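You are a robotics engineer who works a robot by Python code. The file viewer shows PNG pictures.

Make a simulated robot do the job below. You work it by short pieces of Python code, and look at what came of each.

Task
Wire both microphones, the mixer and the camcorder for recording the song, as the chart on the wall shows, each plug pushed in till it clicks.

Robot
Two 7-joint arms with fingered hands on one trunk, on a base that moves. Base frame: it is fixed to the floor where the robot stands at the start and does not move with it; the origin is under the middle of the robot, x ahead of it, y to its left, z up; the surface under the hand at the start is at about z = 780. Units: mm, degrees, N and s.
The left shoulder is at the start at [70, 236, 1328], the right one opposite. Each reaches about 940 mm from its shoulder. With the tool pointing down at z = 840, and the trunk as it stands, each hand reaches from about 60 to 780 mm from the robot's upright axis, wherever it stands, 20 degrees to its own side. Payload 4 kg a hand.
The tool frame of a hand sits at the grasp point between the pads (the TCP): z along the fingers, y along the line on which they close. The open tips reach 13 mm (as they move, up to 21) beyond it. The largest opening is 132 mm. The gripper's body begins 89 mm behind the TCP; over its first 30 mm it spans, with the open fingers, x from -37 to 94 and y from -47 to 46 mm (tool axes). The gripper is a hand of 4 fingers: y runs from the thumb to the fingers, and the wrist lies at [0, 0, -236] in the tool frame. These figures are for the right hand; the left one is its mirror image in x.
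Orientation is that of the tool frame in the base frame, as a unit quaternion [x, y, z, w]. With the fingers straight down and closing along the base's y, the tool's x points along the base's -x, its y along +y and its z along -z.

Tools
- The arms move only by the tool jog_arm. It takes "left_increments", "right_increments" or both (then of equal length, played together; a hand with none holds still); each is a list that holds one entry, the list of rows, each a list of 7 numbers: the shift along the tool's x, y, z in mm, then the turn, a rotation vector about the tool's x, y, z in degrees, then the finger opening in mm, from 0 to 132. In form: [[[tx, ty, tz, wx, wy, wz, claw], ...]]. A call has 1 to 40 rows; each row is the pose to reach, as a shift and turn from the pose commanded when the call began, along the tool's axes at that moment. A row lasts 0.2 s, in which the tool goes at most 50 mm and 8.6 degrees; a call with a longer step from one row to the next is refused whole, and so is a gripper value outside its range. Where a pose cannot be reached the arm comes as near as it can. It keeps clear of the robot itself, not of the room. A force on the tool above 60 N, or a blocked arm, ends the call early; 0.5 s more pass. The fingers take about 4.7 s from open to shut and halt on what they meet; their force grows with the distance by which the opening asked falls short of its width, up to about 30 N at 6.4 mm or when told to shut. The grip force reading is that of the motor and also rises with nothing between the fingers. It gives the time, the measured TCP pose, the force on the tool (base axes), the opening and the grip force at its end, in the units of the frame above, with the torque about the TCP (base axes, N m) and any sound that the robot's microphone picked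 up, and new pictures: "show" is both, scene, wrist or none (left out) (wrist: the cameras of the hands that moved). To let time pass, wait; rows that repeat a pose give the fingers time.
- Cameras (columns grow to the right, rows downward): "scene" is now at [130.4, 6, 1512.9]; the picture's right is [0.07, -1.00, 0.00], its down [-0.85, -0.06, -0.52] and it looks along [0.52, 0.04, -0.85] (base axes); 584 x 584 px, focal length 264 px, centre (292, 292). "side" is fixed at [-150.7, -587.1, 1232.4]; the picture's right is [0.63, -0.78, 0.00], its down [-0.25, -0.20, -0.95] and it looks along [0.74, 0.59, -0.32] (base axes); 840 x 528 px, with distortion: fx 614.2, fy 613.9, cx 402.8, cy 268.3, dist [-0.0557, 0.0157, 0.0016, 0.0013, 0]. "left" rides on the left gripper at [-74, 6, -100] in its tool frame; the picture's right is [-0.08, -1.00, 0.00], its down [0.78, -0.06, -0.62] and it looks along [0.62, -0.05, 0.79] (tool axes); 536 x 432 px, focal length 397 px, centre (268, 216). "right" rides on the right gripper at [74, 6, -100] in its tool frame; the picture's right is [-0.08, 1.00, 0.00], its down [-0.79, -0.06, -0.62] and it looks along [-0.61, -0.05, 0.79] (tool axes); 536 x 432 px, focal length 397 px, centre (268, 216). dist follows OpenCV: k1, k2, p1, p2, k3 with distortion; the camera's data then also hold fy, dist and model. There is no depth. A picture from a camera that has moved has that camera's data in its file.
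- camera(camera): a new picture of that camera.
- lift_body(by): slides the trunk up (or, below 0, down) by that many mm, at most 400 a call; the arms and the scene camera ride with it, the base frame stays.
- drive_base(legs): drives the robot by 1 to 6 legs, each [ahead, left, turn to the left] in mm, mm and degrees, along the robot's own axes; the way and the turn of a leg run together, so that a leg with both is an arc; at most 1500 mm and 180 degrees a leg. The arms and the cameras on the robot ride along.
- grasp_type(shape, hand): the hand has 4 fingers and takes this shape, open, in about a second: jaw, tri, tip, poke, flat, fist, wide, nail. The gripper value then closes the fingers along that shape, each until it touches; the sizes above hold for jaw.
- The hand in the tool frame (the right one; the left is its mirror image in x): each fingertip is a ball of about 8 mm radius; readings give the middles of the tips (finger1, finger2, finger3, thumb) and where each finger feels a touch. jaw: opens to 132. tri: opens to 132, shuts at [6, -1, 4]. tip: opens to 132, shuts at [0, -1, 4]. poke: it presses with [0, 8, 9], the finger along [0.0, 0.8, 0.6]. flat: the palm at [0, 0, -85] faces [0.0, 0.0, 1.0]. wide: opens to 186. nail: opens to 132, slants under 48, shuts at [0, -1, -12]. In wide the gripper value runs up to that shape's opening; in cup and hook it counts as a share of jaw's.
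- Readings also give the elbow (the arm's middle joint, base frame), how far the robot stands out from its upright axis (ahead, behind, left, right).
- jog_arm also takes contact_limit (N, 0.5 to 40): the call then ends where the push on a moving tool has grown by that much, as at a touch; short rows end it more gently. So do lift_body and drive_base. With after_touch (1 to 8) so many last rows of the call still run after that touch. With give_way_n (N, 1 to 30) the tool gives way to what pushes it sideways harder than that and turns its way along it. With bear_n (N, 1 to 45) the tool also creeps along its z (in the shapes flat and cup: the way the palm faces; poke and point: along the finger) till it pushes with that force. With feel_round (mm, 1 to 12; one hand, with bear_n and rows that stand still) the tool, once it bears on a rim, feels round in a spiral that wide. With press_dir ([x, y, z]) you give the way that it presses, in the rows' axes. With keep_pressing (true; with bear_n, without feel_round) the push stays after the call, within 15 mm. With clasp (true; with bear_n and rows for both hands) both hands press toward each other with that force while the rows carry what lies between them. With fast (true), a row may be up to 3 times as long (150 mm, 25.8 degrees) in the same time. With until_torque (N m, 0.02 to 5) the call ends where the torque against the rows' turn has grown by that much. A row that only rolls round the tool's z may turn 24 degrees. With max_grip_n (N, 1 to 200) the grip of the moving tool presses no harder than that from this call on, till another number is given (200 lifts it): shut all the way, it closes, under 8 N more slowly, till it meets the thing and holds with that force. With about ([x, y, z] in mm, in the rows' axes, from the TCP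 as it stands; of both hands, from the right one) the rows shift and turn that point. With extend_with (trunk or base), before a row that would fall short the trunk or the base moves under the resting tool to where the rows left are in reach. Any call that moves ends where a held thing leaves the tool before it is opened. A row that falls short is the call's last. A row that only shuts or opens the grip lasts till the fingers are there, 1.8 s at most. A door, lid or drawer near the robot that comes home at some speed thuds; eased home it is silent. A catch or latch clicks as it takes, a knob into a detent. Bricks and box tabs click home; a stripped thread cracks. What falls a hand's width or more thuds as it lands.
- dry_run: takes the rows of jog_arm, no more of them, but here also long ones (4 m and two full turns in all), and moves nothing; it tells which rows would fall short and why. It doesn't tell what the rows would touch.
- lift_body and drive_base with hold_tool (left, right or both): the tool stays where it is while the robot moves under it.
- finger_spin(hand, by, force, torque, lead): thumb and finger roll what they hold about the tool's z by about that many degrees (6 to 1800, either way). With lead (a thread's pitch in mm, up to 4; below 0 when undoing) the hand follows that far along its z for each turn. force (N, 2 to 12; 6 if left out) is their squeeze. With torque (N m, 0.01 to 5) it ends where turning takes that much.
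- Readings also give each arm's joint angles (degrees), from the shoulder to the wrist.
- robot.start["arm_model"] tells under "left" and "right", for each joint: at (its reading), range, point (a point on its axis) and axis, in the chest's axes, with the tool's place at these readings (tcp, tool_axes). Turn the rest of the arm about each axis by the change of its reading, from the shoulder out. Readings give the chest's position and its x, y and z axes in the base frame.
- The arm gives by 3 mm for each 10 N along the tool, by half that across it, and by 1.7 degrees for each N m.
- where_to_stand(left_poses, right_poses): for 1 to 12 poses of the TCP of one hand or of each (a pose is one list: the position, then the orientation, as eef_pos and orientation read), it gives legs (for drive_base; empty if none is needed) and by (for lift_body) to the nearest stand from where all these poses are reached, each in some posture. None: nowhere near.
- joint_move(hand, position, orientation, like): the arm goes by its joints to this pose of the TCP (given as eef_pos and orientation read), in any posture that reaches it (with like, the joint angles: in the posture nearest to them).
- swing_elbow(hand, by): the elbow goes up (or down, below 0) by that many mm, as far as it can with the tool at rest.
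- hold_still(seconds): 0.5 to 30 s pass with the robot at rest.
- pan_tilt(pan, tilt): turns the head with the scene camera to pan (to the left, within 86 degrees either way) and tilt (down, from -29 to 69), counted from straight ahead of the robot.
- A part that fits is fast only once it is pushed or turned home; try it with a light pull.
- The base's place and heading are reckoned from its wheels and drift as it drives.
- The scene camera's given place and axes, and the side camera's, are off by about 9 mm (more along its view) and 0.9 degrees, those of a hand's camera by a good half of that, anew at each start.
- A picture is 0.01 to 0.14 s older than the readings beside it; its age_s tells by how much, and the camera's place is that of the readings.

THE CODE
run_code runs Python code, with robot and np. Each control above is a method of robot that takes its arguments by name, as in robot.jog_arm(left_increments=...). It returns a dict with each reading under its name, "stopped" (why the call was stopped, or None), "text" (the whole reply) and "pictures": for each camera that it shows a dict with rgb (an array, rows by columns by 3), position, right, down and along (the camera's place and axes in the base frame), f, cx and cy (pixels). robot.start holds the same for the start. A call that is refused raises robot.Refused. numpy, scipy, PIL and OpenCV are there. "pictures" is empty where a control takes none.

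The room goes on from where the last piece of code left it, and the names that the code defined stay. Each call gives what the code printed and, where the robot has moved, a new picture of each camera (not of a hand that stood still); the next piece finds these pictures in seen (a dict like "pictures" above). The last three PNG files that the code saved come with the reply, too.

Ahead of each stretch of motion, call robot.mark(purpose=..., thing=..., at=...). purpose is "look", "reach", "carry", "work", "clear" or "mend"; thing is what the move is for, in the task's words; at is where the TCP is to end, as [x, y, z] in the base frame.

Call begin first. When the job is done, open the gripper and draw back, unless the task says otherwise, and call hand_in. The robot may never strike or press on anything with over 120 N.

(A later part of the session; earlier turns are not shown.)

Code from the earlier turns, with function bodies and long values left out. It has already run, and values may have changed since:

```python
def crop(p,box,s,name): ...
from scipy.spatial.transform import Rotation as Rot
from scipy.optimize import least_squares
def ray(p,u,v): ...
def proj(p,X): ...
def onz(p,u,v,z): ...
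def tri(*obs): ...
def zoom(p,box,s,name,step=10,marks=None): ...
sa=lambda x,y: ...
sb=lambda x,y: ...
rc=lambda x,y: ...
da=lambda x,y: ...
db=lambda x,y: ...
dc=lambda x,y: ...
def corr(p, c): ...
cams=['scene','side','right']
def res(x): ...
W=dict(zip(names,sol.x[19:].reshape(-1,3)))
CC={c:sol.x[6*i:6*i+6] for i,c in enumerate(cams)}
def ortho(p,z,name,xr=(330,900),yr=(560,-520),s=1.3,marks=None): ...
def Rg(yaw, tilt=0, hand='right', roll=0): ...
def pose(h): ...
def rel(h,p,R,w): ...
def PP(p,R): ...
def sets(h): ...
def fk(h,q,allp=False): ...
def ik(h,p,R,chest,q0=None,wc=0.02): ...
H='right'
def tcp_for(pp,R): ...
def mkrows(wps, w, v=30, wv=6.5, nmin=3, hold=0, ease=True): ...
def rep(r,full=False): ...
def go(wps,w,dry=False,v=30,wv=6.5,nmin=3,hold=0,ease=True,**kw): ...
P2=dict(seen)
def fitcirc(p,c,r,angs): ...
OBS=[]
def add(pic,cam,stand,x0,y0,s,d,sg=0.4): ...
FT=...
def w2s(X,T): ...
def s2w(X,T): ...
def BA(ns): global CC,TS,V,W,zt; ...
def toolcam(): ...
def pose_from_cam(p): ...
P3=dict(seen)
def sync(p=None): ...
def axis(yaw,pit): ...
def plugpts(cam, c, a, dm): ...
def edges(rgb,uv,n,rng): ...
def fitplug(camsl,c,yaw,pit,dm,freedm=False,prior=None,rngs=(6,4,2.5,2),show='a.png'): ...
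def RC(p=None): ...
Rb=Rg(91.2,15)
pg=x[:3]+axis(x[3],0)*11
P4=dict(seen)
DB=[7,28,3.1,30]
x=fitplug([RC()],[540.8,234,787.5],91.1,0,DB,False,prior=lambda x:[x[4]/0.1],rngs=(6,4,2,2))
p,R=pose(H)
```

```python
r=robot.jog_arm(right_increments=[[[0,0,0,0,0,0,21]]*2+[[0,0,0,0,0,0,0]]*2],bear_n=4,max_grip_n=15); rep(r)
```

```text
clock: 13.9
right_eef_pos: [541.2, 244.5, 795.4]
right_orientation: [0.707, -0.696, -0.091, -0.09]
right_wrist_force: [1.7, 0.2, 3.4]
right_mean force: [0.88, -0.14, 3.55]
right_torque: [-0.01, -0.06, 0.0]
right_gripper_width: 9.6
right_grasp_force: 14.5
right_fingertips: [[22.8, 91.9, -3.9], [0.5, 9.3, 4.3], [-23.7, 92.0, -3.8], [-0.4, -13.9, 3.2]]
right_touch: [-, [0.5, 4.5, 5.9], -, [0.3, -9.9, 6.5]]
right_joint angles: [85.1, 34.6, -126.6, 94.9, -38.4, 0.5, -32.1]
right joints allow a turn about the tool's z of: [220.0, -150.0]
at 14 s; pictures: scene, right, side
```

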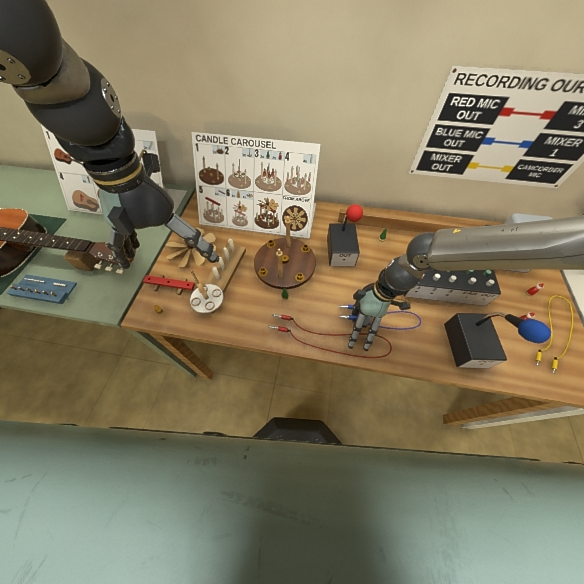

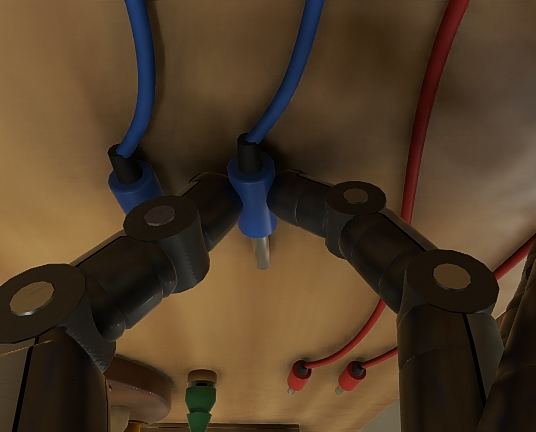

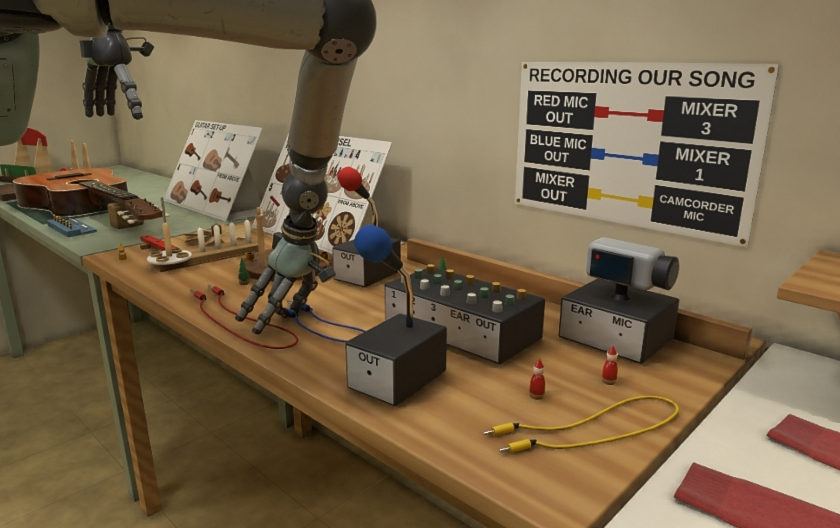

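```python
P5=dict(seen); sync()
DB=[6.87,27.5,3.05,29.6]
def intool(x):
    p,R=pose(H); c=R.inv().apply(x[:3]-p); a=R.inv().apply(axis(*x[3:5])); t=-c[0]/a[0]
    print('tool: rear',c,'at x=0',c+a*t,'t',round(t,2),'yaw',round(np.degrees(np.arctan2(a[1],-a[0])),2),'pitch',round(np.degrees(np.arcsin(a[2])),2),'tip',c+a*(x[6]+x[8]))
    return c,a
def fromtool(c,a):
    p,R=pose(H); A=R.apply(a); return p+R.apply(c),np.degrees(np.arctan2(A[1],A[0])),np.degrees(np.arcsin(A[2]))
x=fitplug([RC()],[542.8,235,786],91.1,0,DB,False,prior=lambda x:[x[4]/1],rngs=(6,4,2,2),show='b.png'); ca=intool(x)
robot.mark(purpose='carry',thing='blue plug to the blue mic OUT',at=[360,-72,831])
p,R=pose(H)
r=go([(p+[0,0,20],R)],0,v=8)
```

```text
settled [540.92 243.5  796.11] vs [541.2, 244.5, 795.4] [ 0.06 -0.06  0.05]
fit [542.05 235.1  787.02  90.2    1.1    6.87  27.5    3.05  29.6 ] median res px 0.1462591076454943
tool: rear [10.45 -0.98  6.64] at x=0 [ 0.   -1.12  9.18] t 10.76 yaw -0.78 pitch 13.66 tip [-45.03  -1.73  20.13]
clock: 15.0
right_eef_pos: [539.1, 242.7, 813.7]
right_orientation: [0.706, -0.696, -0.091, -0.089]
right_wrist_force: [0.1, -0.4, -0.6]
right_torque: [-0.04, -0.03, 0.0]
right_gripper_width: 8.6
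right_grasp_force: 6.7
right_fingertips: [[23.1, 86.0, 0.0], [-0.5, 11.3, 5.0], [-23.2, 85.9, -0.1], [-0.5, -15.1, 2.8]]
right_touch: [-, [-0.1, 5.3, 6.0], -, [1.0, -8.2, 6.2]]
right_joint angles: [87.1, 35.9, -125.9, 97.5, -40.3, 0.6, -31.0]
right joints allow a turn about the tool's z of: [220.0, -150.0]
err [-1.82 -0.8  -2.41] [-0.13  0.15 -0.12]
at 15 s; pictures: scene, right, side, b.png
```

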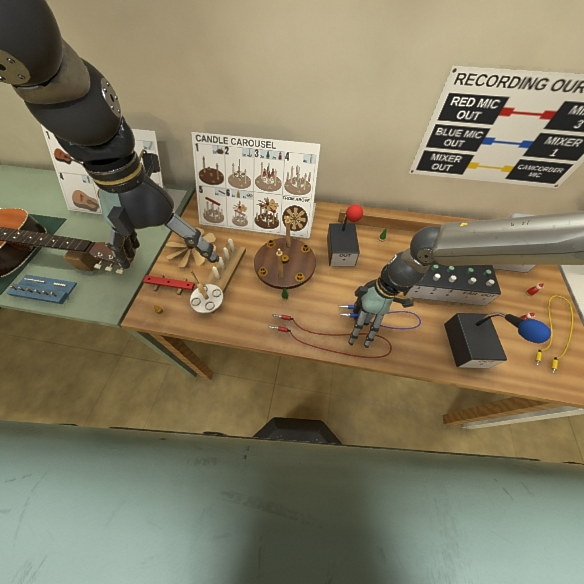

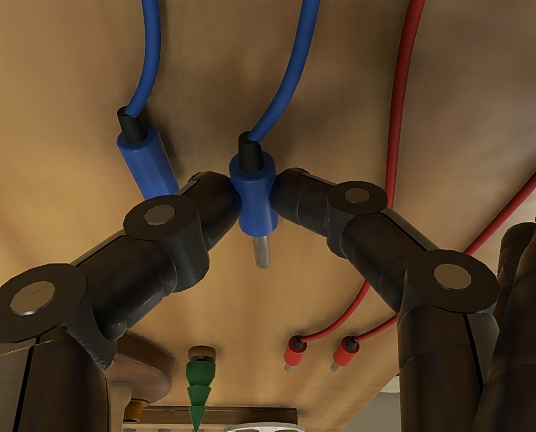

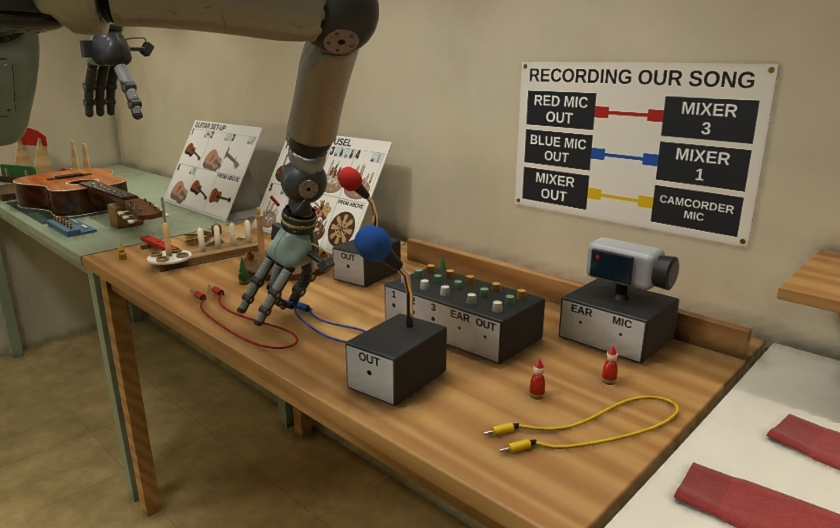

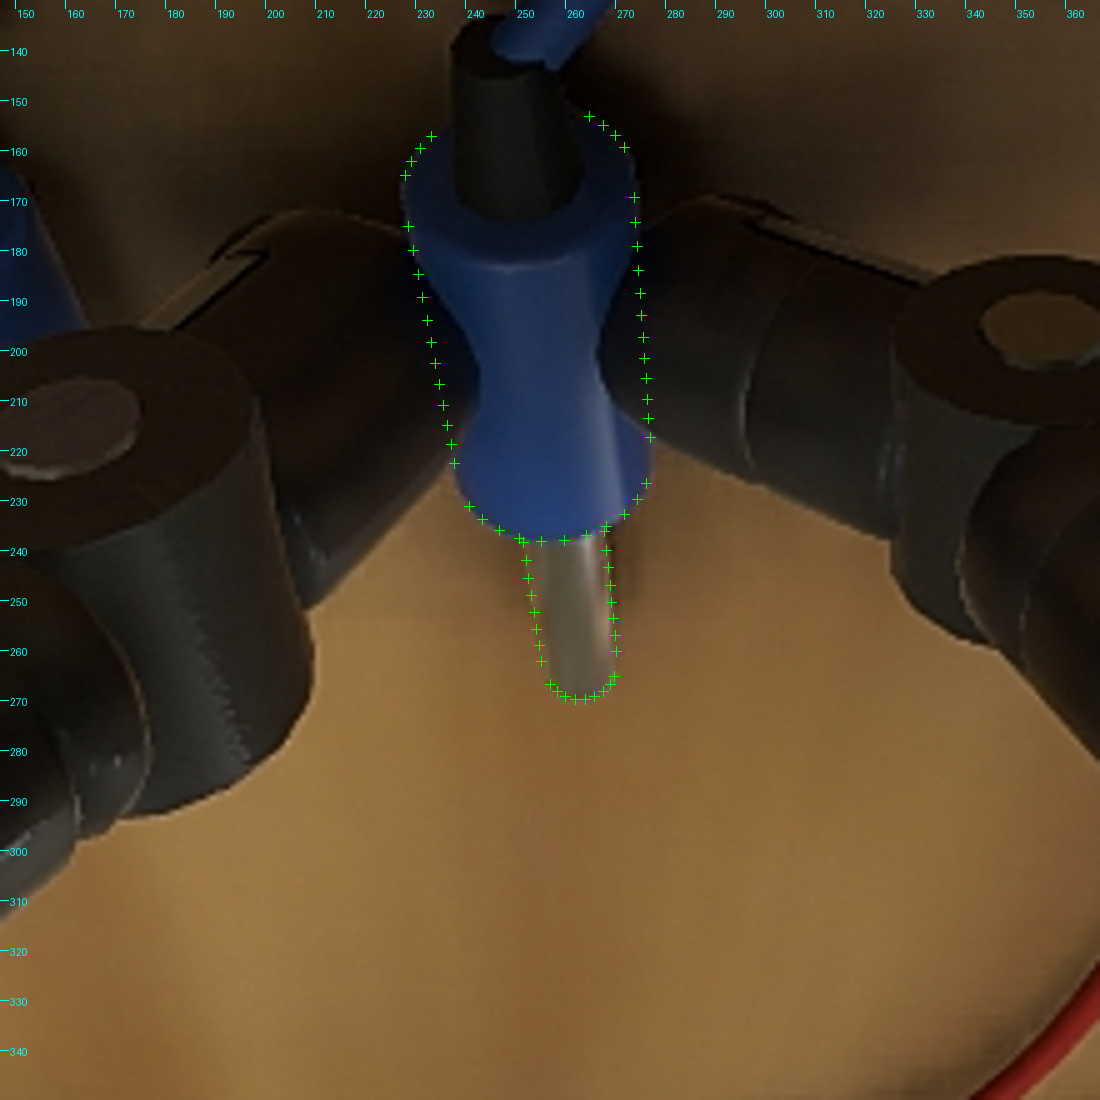

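```python
P6=dict(seen); sync()
x=fitplug([RC()],*fromtool(*ca),DB,False,rngs=(6,4,2,2),show='a.png'); ca=intool(x)
zoom(seen['side'],(220,250,330,330),10,'b.png')
```

```text
settled [539.15 242.86 813.84] vs [539.1, 242.7, 813.7] [0.1  0.02 0.15]
fit [539.93 235.01 803.69  90.03   1.33   6.87  27.5    3.05  29.6 ] median res px 0.1091910660818877
tool: rear [10.18 -0.66  7.82] at x=0 [ 0.   -0.83 10.24] t 10.46 yaw -0.96 pitch 13.4 tip [-45.36  -1.59  21.05]
at 15 s; pictures: a.png, b.png
```

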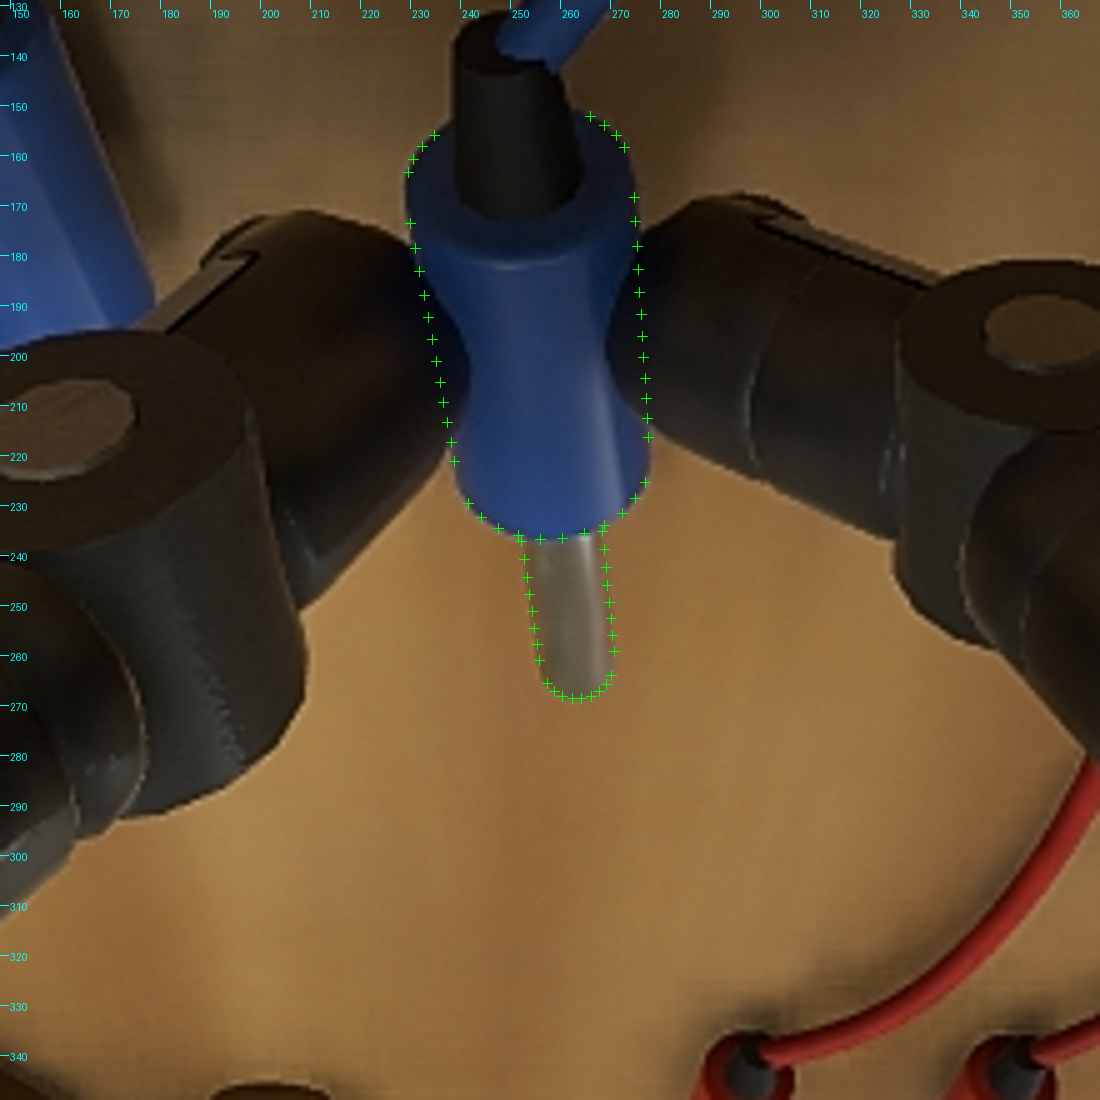

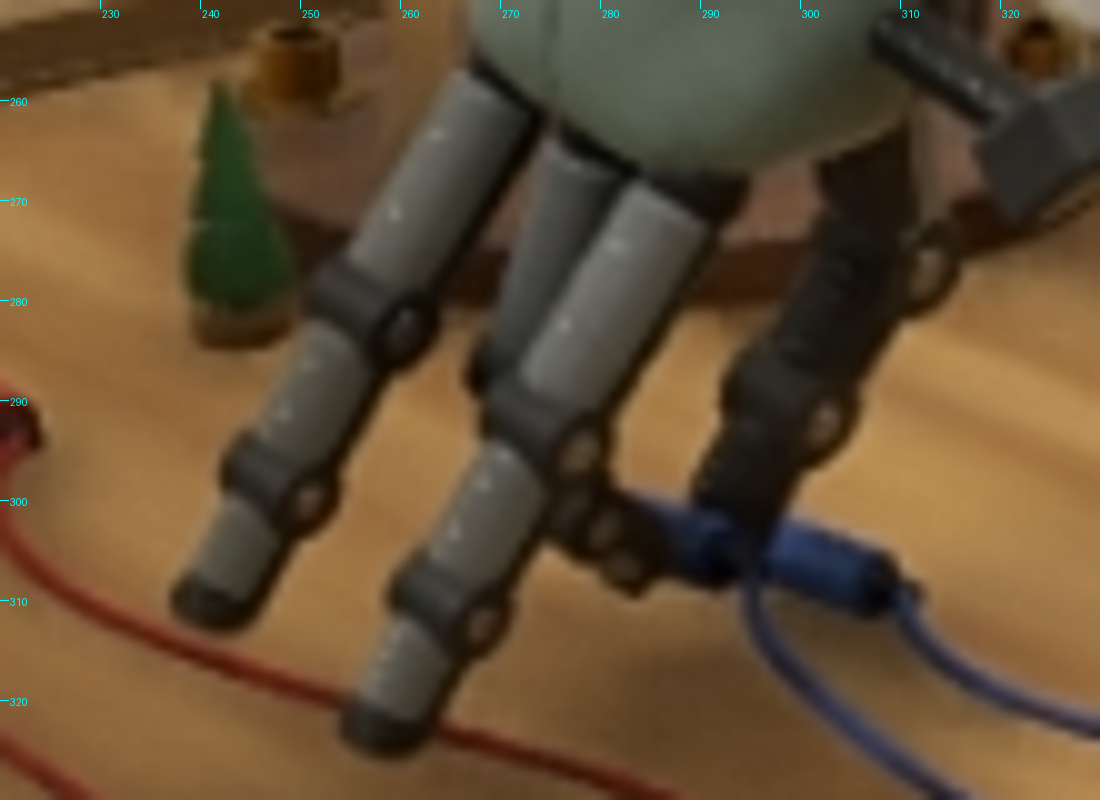

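```python
def plugpose(tip,yaw,ca,ln,pit=0,roll=0):
    # TCP pose that puts the plug's tip at tip with its axis at yaw/pit; roll>0 leans the wrist to the plug's left
    c,a=ca; y=np.array([0,1,0.]); y=y-a*(a@y); y/=np.linalg.norm(y); Mt=np.array([a,y,np.cross(a,y)]).T
    Mw=(Rot.from_euler('z',yaw,degrees=True)*Rot.from_euler('y',-pit,degrees=True)*Rot.from_euler('x',-roll,degrees=True)).as_matrix()
    R=Rot.from_matrix(Mw@Mt.T); return np.asarray(tip)-R.apply(c+a*ln),R
LB=DB[1]+DB[3]
hole=V['blueOUT']-[0,0,2]; yw=3.2
pe,Re=plugpose(hole-axis(yw,0)*20,yw,ca,LB); print(pe)
wp=[([490,205,842],Rg(70,14)),([385,90,842],Rg(25,14)),([352,0,836],Rg(6,14)),(pe,Re)]
go(wp,0,dry=True,v=25)
r=go(wp,0,v=25)
```

```text
[350.09 -73.04 830.58]
22 every row is in reach
right fingertips at the last pose, as now bent (base frame): [[324.0, 10.0, 825.0], [353.0, -63.0, 825.0], [369.0, 13.0, 835.0], [355.0, -89.0, 827.0]]
clock: 19.8
right_eef_pos: [353.4, -74.1, 828.8]
right_orientation: [-0.039, 0.992, 0.008, 0.119]
right_wrist_force: [0.3, -0.1, -0.2]
right_torque: [0.01, 0.0, 0.01]
right_gripper_width: 8.6
right_grasp_force: 6.5
right_fingertips: [[23.1, 86.0, 0.0], [-0.5, 11.3, 5.0], [-23.2, 85.9, -0.1], [-0.5, -15.1, 2.8]]
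right_touch: [-, [0.1, 4.9, 6.0], -, [0.6, -8.0, 6.1]]
right_joint angles: [77.3, 99.7, -122.9, 121.7, -33.7, -21.4, 4.5]
right joints allow a turn about the tool's z of: [170.0, -170.0]
err [ 3.31 -1.06 -1.78] [ 0.4  -0.27  0.41]
at 20 s; pictures: scene, right, side
```

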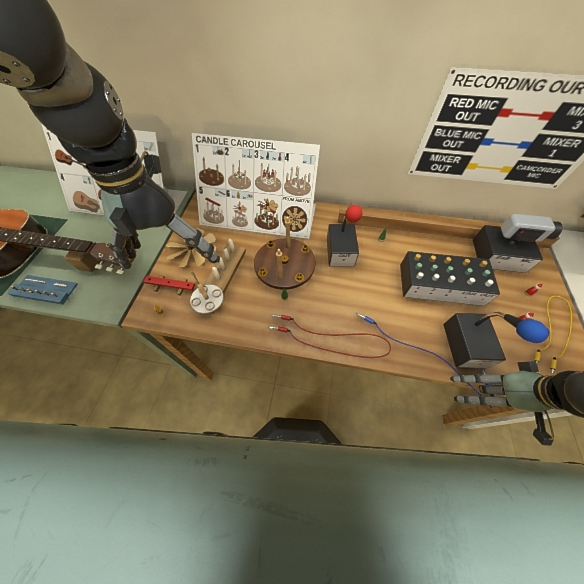

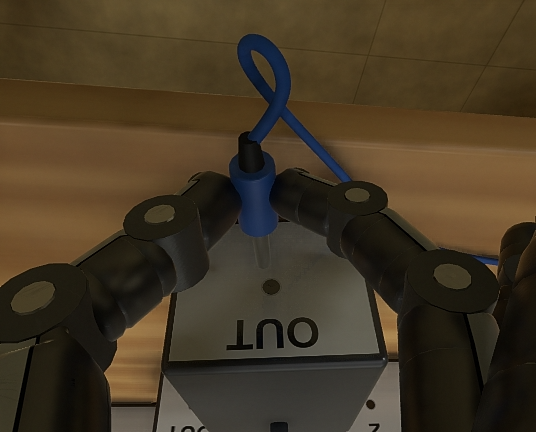

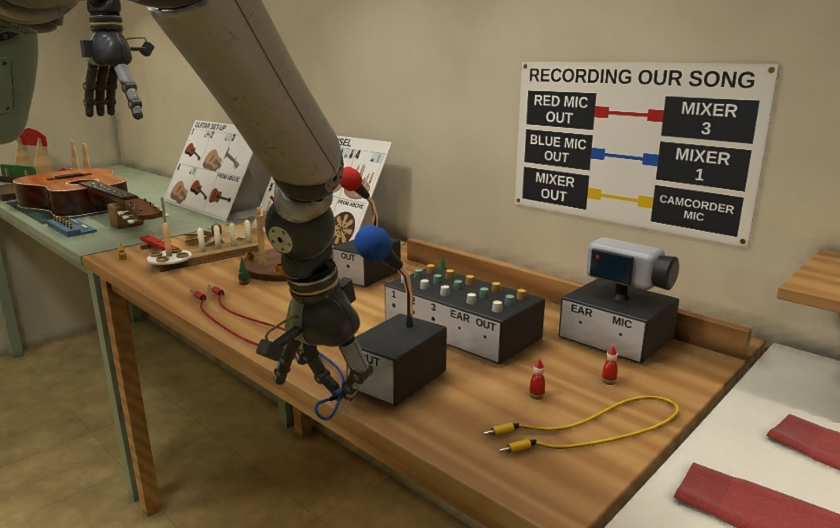

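```python
P7=dict(seen); sync()
def avg(cam,n=6,gain=1):
    ps=[robot.camera(camera=cam)['pictures'][cam] for i in range(n)]
    q=dict(ps[-1]); q['rgb']=np.clip(np.mean([p['rgb'].astype(float) for p in ps],0)*gain,0,255).astype(np.uint8); return q
A7=avg('right',8,1.9)
zoom(A7,(150,190,410,432),5,'b.png')
x=fitplug([RC(A7)],*fromtool(*ca),DB,False,rngs=(3,2,2),show='a.png'); ca7=intool(x)
zoom(avg('side',4,1.4),(300,330,410,420),10,'c.png')
```

```text
settled [353.82 -74.57 829.6 ] vs [353.4, -74.1, 828.8] [-0.07  0.1   0.01]
fit [345.7  -75.8  819.77   3.55   0.09   6.87  27.5    3.05  29.6 ] median res px 0.18462442925546352
tool: rear [10.27 -0.64  7.63] at x=0 [ 0.   -0.82 10.09] t 10.56 yaw -1.04 pitch 13.49 tip [-45.25  -1.64  20.94]
at 20 s; pictures: b.png, a.png, c.png
```

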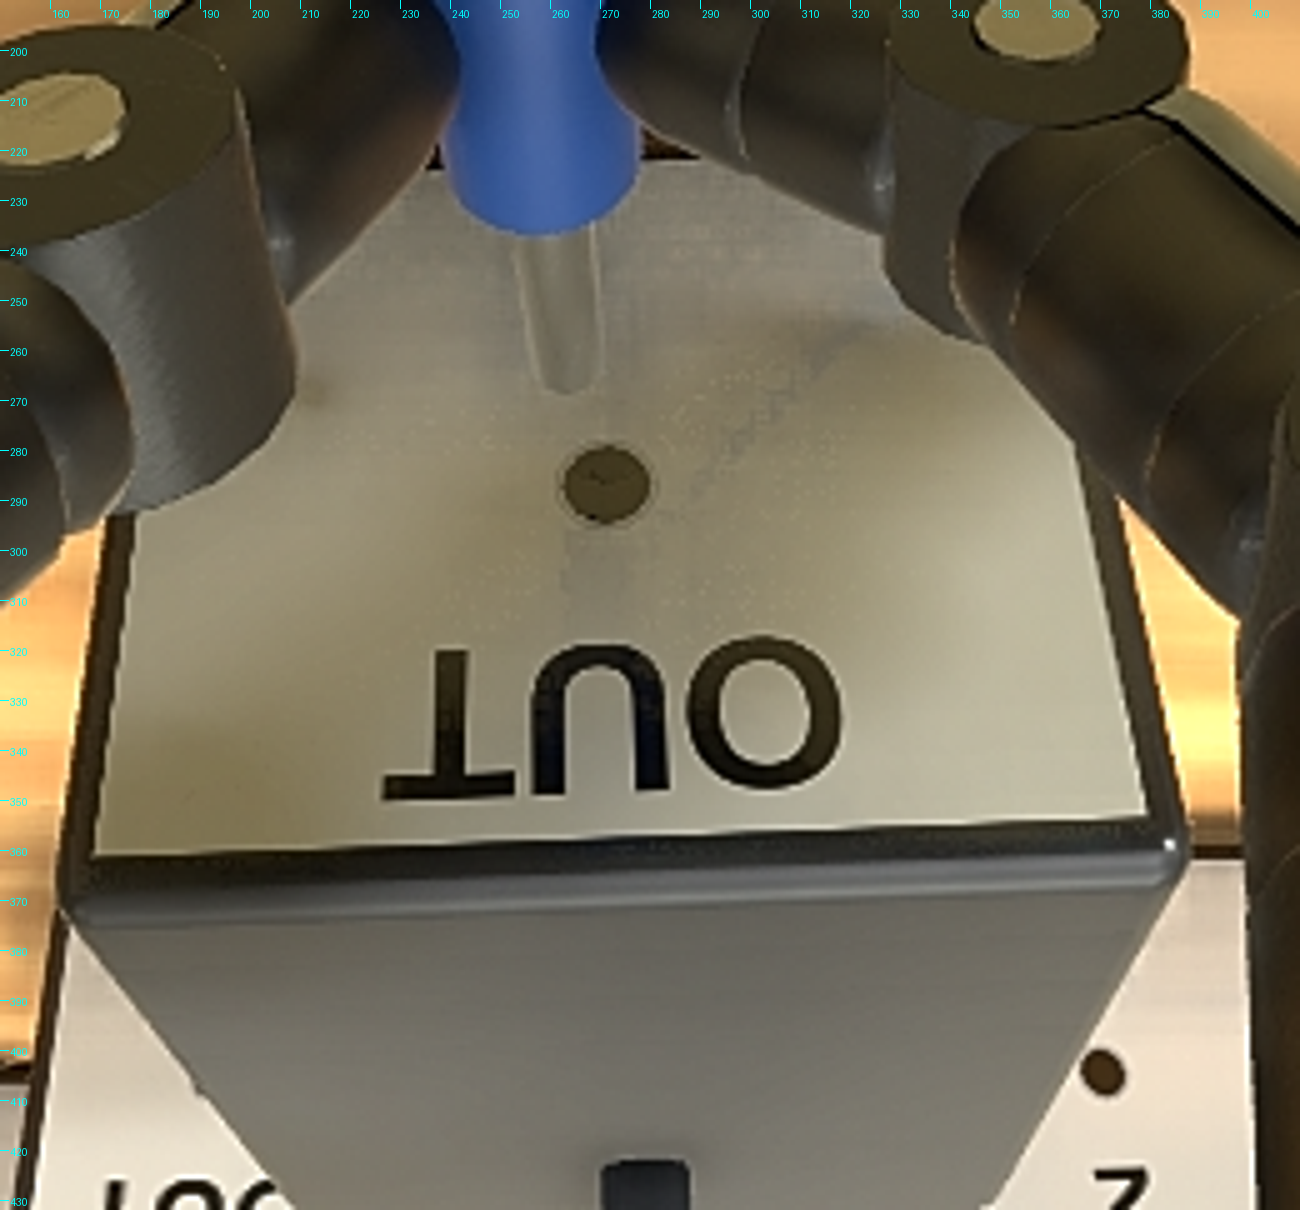

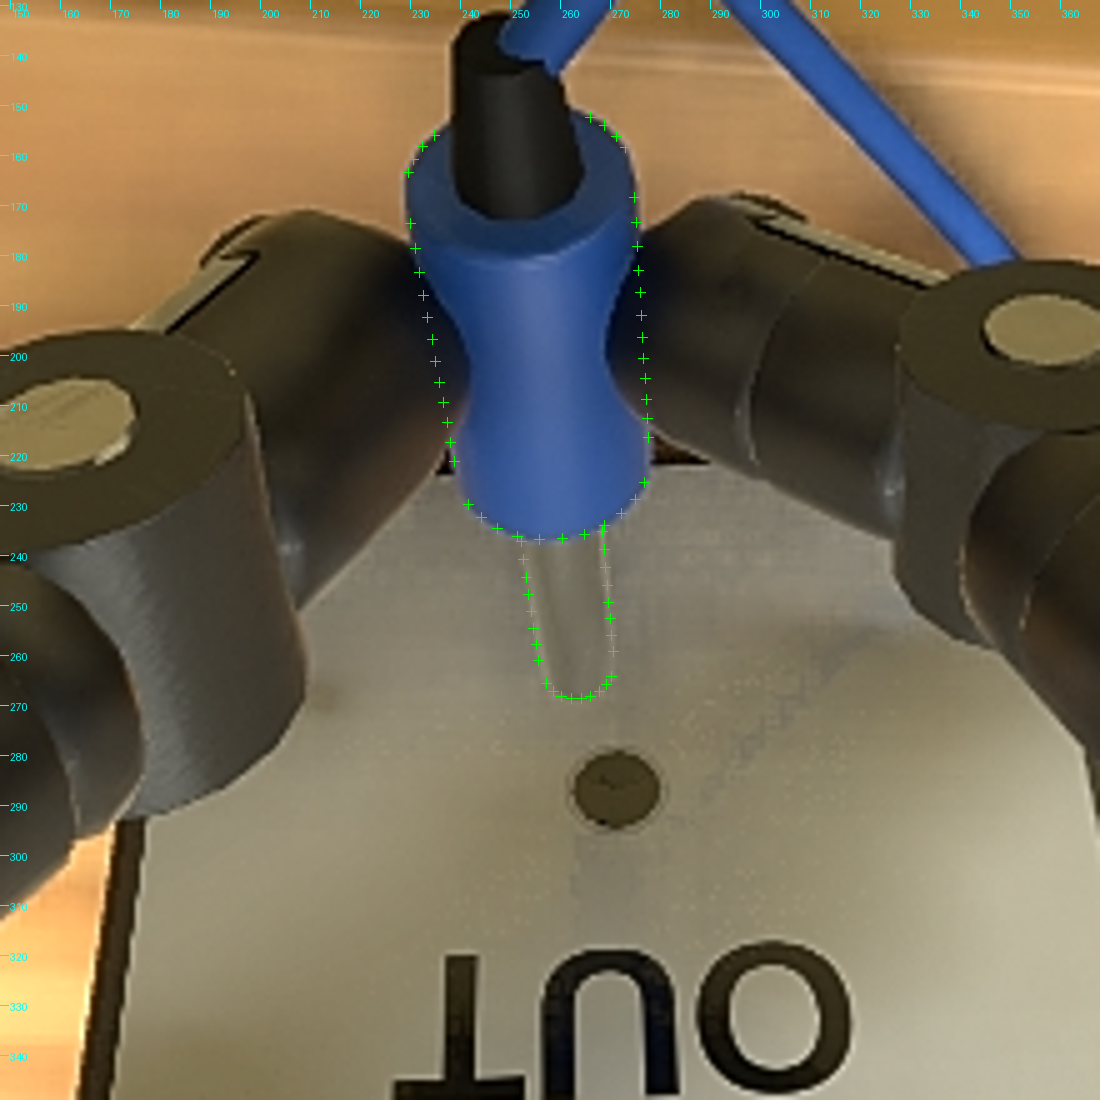

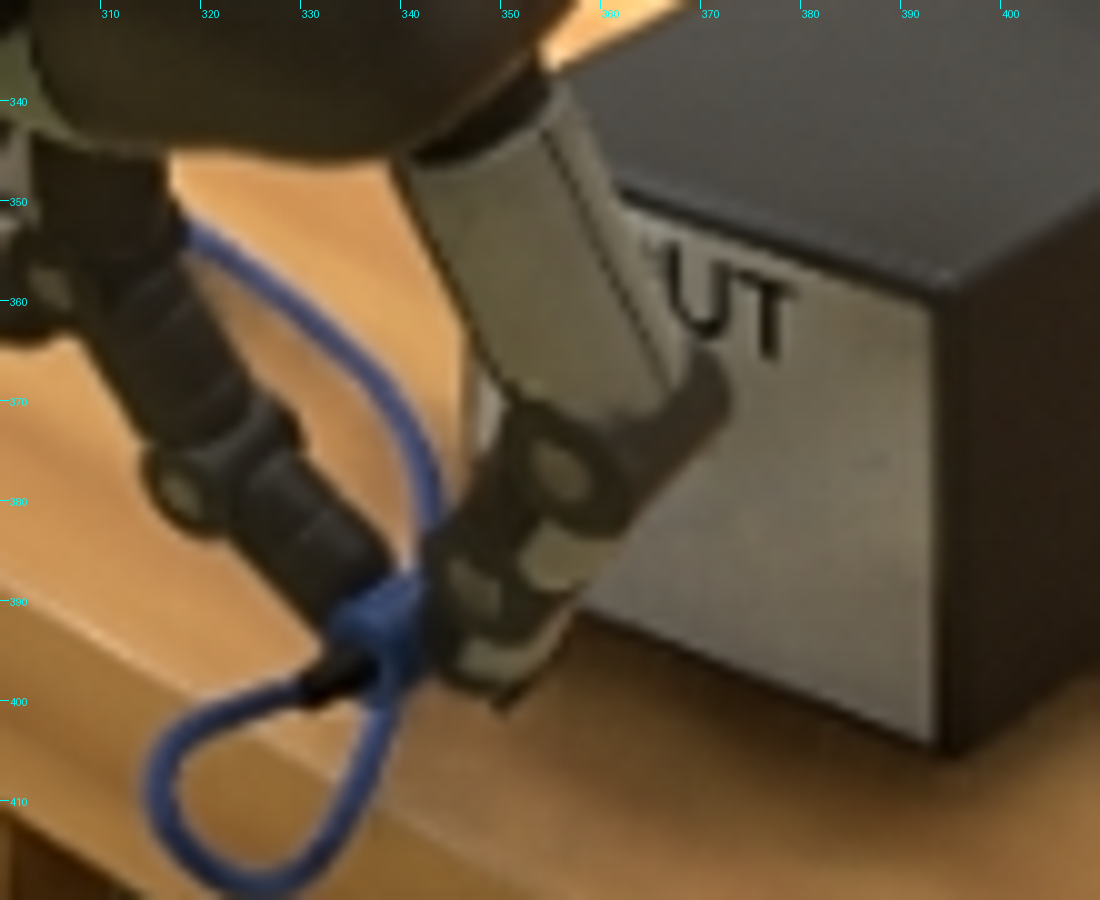

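```python
add(A7,'right',1,150,190,5,{'blueOUT':(607,484.5),'M2':(1103,1072)},.3)
add(A7,'right',1,150,190,5,{'bTL':(1148,815),'bTR':(94,857)},.7)
for pic,xx,s_ in((P3['right'],None,1),):
    pass
p,R=pose(H)
FT.append(('side',1,A7,np.array([300+30.8,330+69.2]),p+R.apply(ca7[0]-10*ca7[1]),0.5))
FT[-1]=('side',1,P7['side'])+FT[-1][3:]
ZT=(779.8,0.5)
def BA(ns):
    global W,CC,TS,zt,V,OFF
    names=sorted({o[0] for o in OBS}); ix={n:i for i,n in enumerate(names)}
    groups={}
    for o in OBS: groups.setdefault(id(o[3]),[]).append(o)
    G=[(g[0][1],g[0][2],g[0][3],np.array([ix[o[0]] for o in g]),np.array([o[4:6] for o in g]),np.array([o[6] for o in g])) for g in groups.values()]
    fid=sorted({id(f[2]) for f in FT if f[0]=='side'})
    n0=19+3*ns; n1=n0+3*(len(G)+len(fid))
    ib=[ix[n] for n in('rBL','rBR','bBL','bBR','mBL','mBR','cBL','cBR')]; ip=[ix[n] for n in names if len(n)==3 and n[1] in 'AB' and n[2] in 'tb']
    ih=[ix[n] for n in('M1','M2','M3','MEAR','MOUT','cEAR','cMIC','redOUT','blueOUT')]
    def res(x):
        cc={c:x[6*i:6*i+6] for i,c in enumerate(cams)}; T=[np.zeros(3)]+list(x[19:n0].reshape(-1,3)); O=x[n0:n1].reshape(-1,3); X=x[n1:].reshape(-1,3); r=[]
        for k,(c,s,p,I,uv,sg) in enumerate(G): r.append(((proj(corr(p,cc[c]),X[I] if c=='side' else w2s(X[I],T[s])+O[k])-uv)/sg[:,None]).ravel())
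        for c,s,p,uv,Xs,sg in FT: r.append((proj(corr(p,cc[c]),s2w(Xs-O[len(G)+fid.index(id(p))],T[s]) if c=='side' else Xs)-uv)/sg)
        r+= [X[ib,2]-x[18]-1.5,X[ip,2]-x[18]-6.8,(X[ih,2]-X[ih,2].mean())/0.2,[(x[18]-ZT[0])/ZT[1]],O.ravel()/0.8,[(X[ix['bTL'],2]-X[ix['bTR'],2])/0.1]]
        for i,s in enumerate([1,1,0.55]): r+=[x[6*i:6*i+3]/np.array([5,5,8])/s,x[6*i+3:6*i+6]/0.55/s]
        return np.concatenate(r)
    x0=np.r_[np.concatenate([CC[c] for c in cams]),zt,np.concatenate((TS[1:]+[TS[-1]]*3)[:ns]),np.zeros(n1-n0),np.array([W[n] for n in names]).ravel()]
    s=least_squares(res,x0,loss='soft_l1',f_scale=2,max_nfev=25)
    CC={c:s.x[6*i:6*i+6] for i,c in enumerate(cams)}; zt=s.x[18]; TS=[np.zeros(3)]+list(s.x[19:n0].reshape(-1,3)); W=dict(zip(names,s.x[n1:].reshape(-1,3))); OFF=s.x[n0:n1].reshape(-1,3)
    V={n:w2s(W[n],TS[-1]) for n in W}
    print('cost',s.cost,len(s.fun),CC,TS,zt); print('offsets',OFF.round(1).tolist())
BA(1)
for n in('blueOUT','redOUT','M1','M2','M3','MOUT','cMIC','bTL','bTR'): print(n,V[n])
x=fitplug([RC(A7)],*fromtool(*ca),DB,False,rngs=(3,2,2),show=None); ca=intool(x)
tip=x[:3]+axis(*x[3:5])*LB; print('tip',tip)
h=onz(RC(A7),271.4,286.9,V['blueOUT'][2]); print('hole',h,h-tip)
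d=V['bTL']-V['bTR']; print(np.degrees(np.arctan2(-d[0],d[1])),np.linalg.norm(d))
for PP_ in (P2,P3,P4): fitplug([RC(PP_['right'])],[541,235,787],91.1,0,DB,True,prior=lambda x:[(x[2]-zt-x[5])/0.1,x[4]/0.1,(x[7]-3)/0.01],show=None)
```

```text
cost 51.10000091079351 521 {'scene': array([-4.19, -2.38,  5.92, -0.3 , -0.32,  0.12]), 'side': array([-0.75, -0.1 ,  4.85,  0.15, -0.09,  0.27]), 'right': array([ 3.49, -0.03,  5.48,  0.39, -0.11, -0.1 ])} [array([0., 0., 0.]), array([4.01, 3.8 , 0.36])] 780.2820320111164
offsets [[0.3, 0.0, 0.1], [0.0, -0.0, 0.0], [-0.2, -0.4, -0.3], [-0.4, -0.1, -0.1], [0.0, -0.4, -0.2], [0.0, 0.1, 0.2], [0.0, 0.4, 0.1], [0.5, -0.1, 0.5], [-0.2, 0.1, -0.1], [-0.1, 0.4, 1.0]]
blueOUT [417.73 -69.7  821.23]
redOUT [734.9  276.15 821.19]
M1 [628.16  61.72 821.16]
M2 [625.61  16.83 821.16]
M3 [622.86 -28.15 821.2 ]
MOUT [ 616.85 -133.01  821.18]
cMIC [ 756.53 -296.18  821.16]
bTL [417.21 -28.14 851.43]
bTR [ 421.69 -111.16  851.43]
fit [346.32 -75.93 819.11   3.38  -0.02   6.87  27.5    3.05  29.6 ] median res px 0.18832966278172256
tool: rear [ 9.83 -0.81  8.41] at x=0 [ 0.   -1.02 10.79] t 10.12 yaw -1.22 pitch 13.6 tip [-45.65  -1.99  21.83]
tip [403.32 -72.56 819.1 ]
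hole [417.88 -69.32 821.23] [14.56  3.24  2.14]
3.0890785473686186 83.139617974806
fit [541.84 234.45 787.12  91.2   -0.01   6.85  27.53   3.    30.14] median res px 0.054442582640916726
fit [540.41 235.88 787.21  91.28  -0.01   6.94  27.59   3.    30.56] median res px 0.06524009204429268
code16:15: RuntimeWarning: invalid value encountered in arccos
  ph=np.arccos(r_/D)
fit [541.53 232.89 787.    91.15  -0.02   6.74  26.92   2.99  29.63] median res px 0.07132819563906878
at 20 s; pictures: none, as the robot has not moved
```

```python
yw=3.1; h=h-[0,0,0.6]; a=axis(yw,0)
robot.mark(purpose='work',thing='push the blue plug into the blue mic OUT',at=list(map(float,plugpose(h+a*30,yw,ca,LB)[0])))
wp=[plugpose(h+a*t,yw,ca,LB) for t in(-8,-3,10)]
r=go(wp,0,v=3,ease=False,contact_limit=3)
```

```text
clock: 22.0
right_eef_pos: [378.0, -70.4, 831.3]
right_orientation: [-0.036, 0.992, 0.004, 0.117]
right_wrist_force: [-0.5, -0.6, -0.2]
right_torque: [-0.01, 0.01, 0.02]
right_gripper_width: 8.6
right_grasp_force: 6.9
right_fingertips: [[23.1, 86.0, 0.0], [-0.5, 11.3, 5.0], [-23.2, 85.9, -0.1], [-0.5, -15.1, 2.8]]
right_touch: [-, [0.2, 5.2, 6.0], -, [-0.1, -7.7, 6.5]]
right_joint angles: [77.8, 96.0, -121.1, 120.3, -36.2, -21.8, 8.5]
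right joints allow a turn about the tool's z of: [160.0, -180.0]
err [-0.35  0.09  0.18] [-0.04  0.14 -0.13]
at 22 s; pictures: scene, right, side
```

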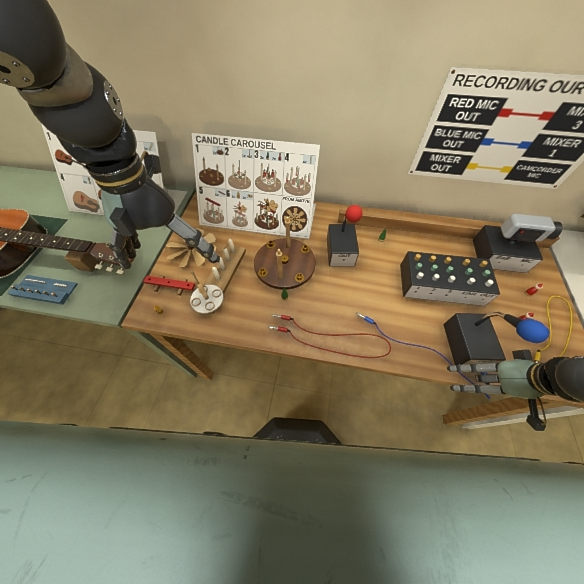

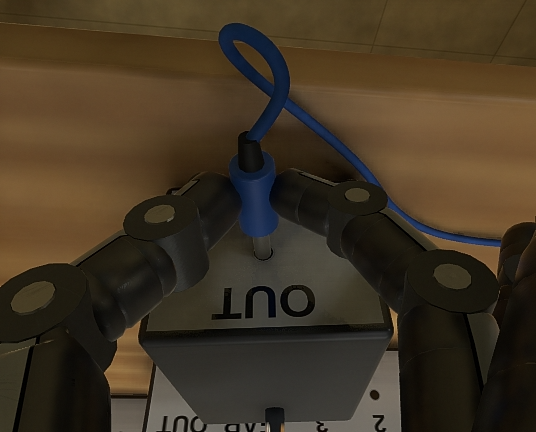

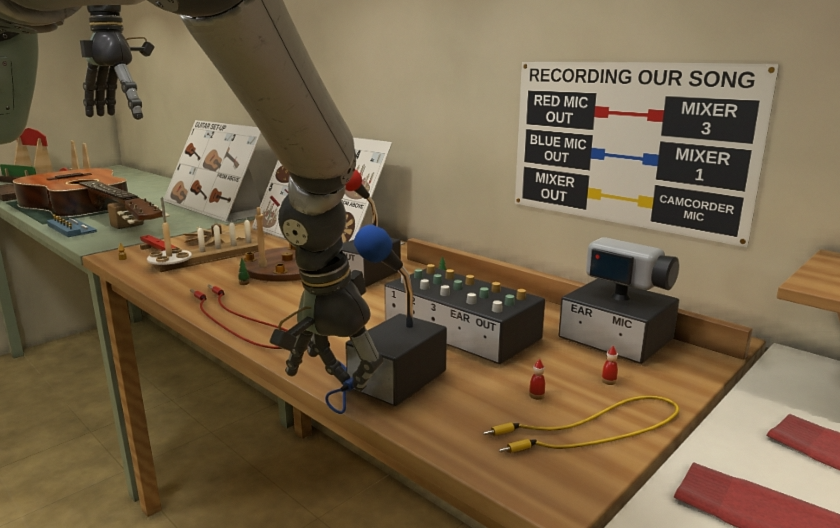

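```python
P8=dict(seen); sync()
A8=avg('right',6,1.9); zoom(A8,(210,200,320,300),10,'b.png')
p,R=pose(H)
r=go([(p+a*23,R)],0,v=2.5,ease=False,contact_limit=14)
```

```text
settled [378.07 -72.18 831.31] vs [378.0, -70.4, 831.3] [-0.18 -0.06  0.01]
clock: 24.4
right_eef_pos: [395.9, -69.6, 830.9]
right_orientation: [-0.035, 0.993, 0.004, 0.113]
right_wrist_force: [-8.7, 0.4, 0.8]
right_torque: [0.02, 0.08, 0.03]
right_gripper_width: 9.0
right_grasp_force: 15.4
right_fingertips: [[23.1, 86.0, 0.0], [-1.4, 9.5, 4.6], [-23.2, 85.9, -0.1], [0.3, -13.4, 2.3]]
right_touch: [-, [-0.4, 5.9, 5.8], -, [1.2, -7.2, 4.8]]
right_joint angles: [78.2, 92.8, -119.7, 118.0, -38.3, -20.6, 10.8]
right joints allow a turn about the tool's z of: [160.0, -180.0]
err [-5.13  1.34 -0.41] [ 0.18  0.53 -0.13]
at 24 s; pictures: scene, right, side, b.png
```

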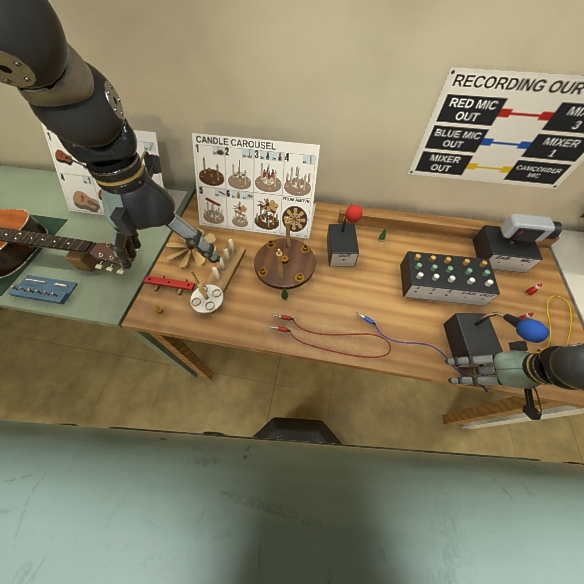

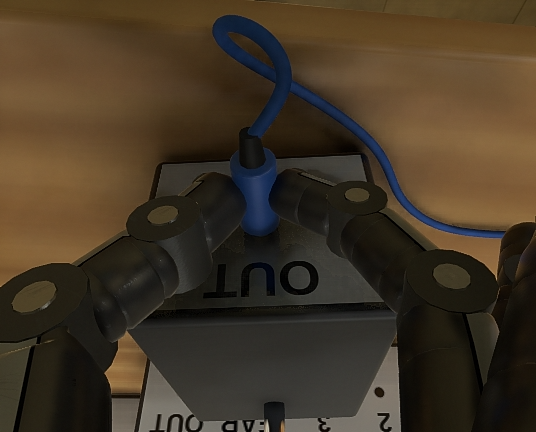

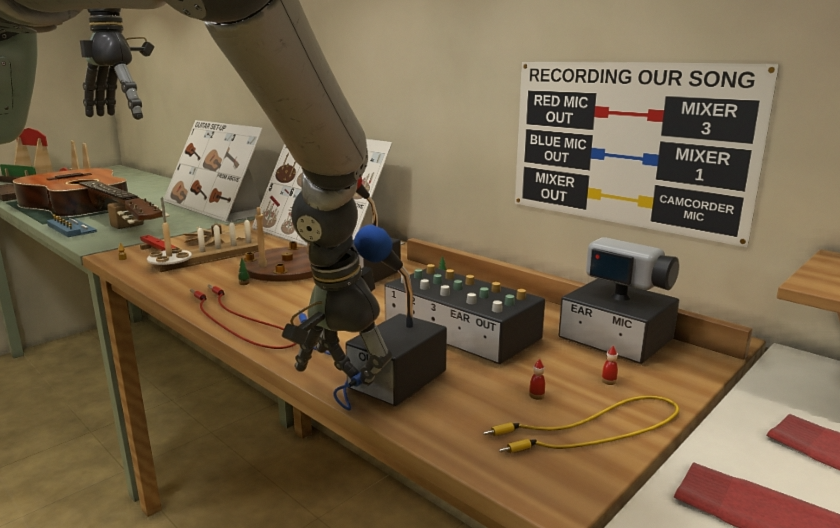

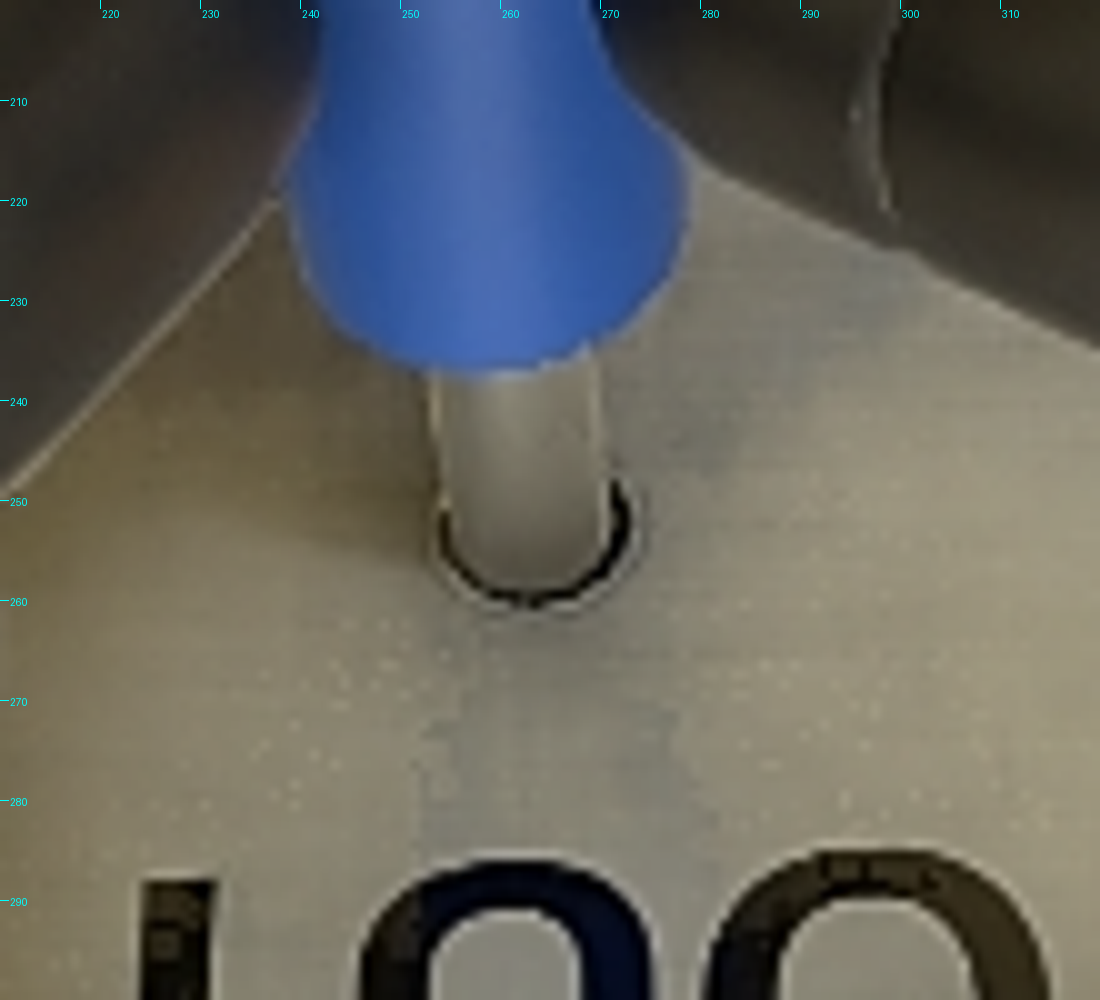

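```python
P9=dict(seen); sync()
p,R=pose(H)
r=go([(p+a*5,R)],0,v=1,ease=False,contact_limit=12,max_grip_n=24)
```

```text
settled [396.05 -70.73 831.48] vs [395.9, -69.6, 830.9] [-0.03 -0.09  0.03]
clock: 25.7
right_eef_pos: [400.9, -69.8, 830.9]
right_orientation: [-0.035, 0.993, 0.004, 0.113]
right_wrist_force: [-8.8, 0.5, 1.0]
right_torque: [0.01, 0.04, 0.02]
right_gripper_width: 9.2
right_grasp_force: 23.7
right_fingertips: [[23.5, 78.8, 2.3], [-0.3, 9.6, 4.1], [-23.7, 78.7, 2.5], [0.3, -12.1, 2.2]]
right_touch: [-, [1.3, 6.4, 5.5], -, [0.8, -7.1, 5.1]]
right_joint angles: [78.2, 92.2, -119.3, 117.5, -38.7, -20.4, 11.3]
right joints allow a turn about the tool's z of: [160.0, -180.0]
heard: snap
err [-0.14  0.66 -0.58] [ 0.03  0.09 -0.03]
at 26 s; pictures: scene, right, side
```

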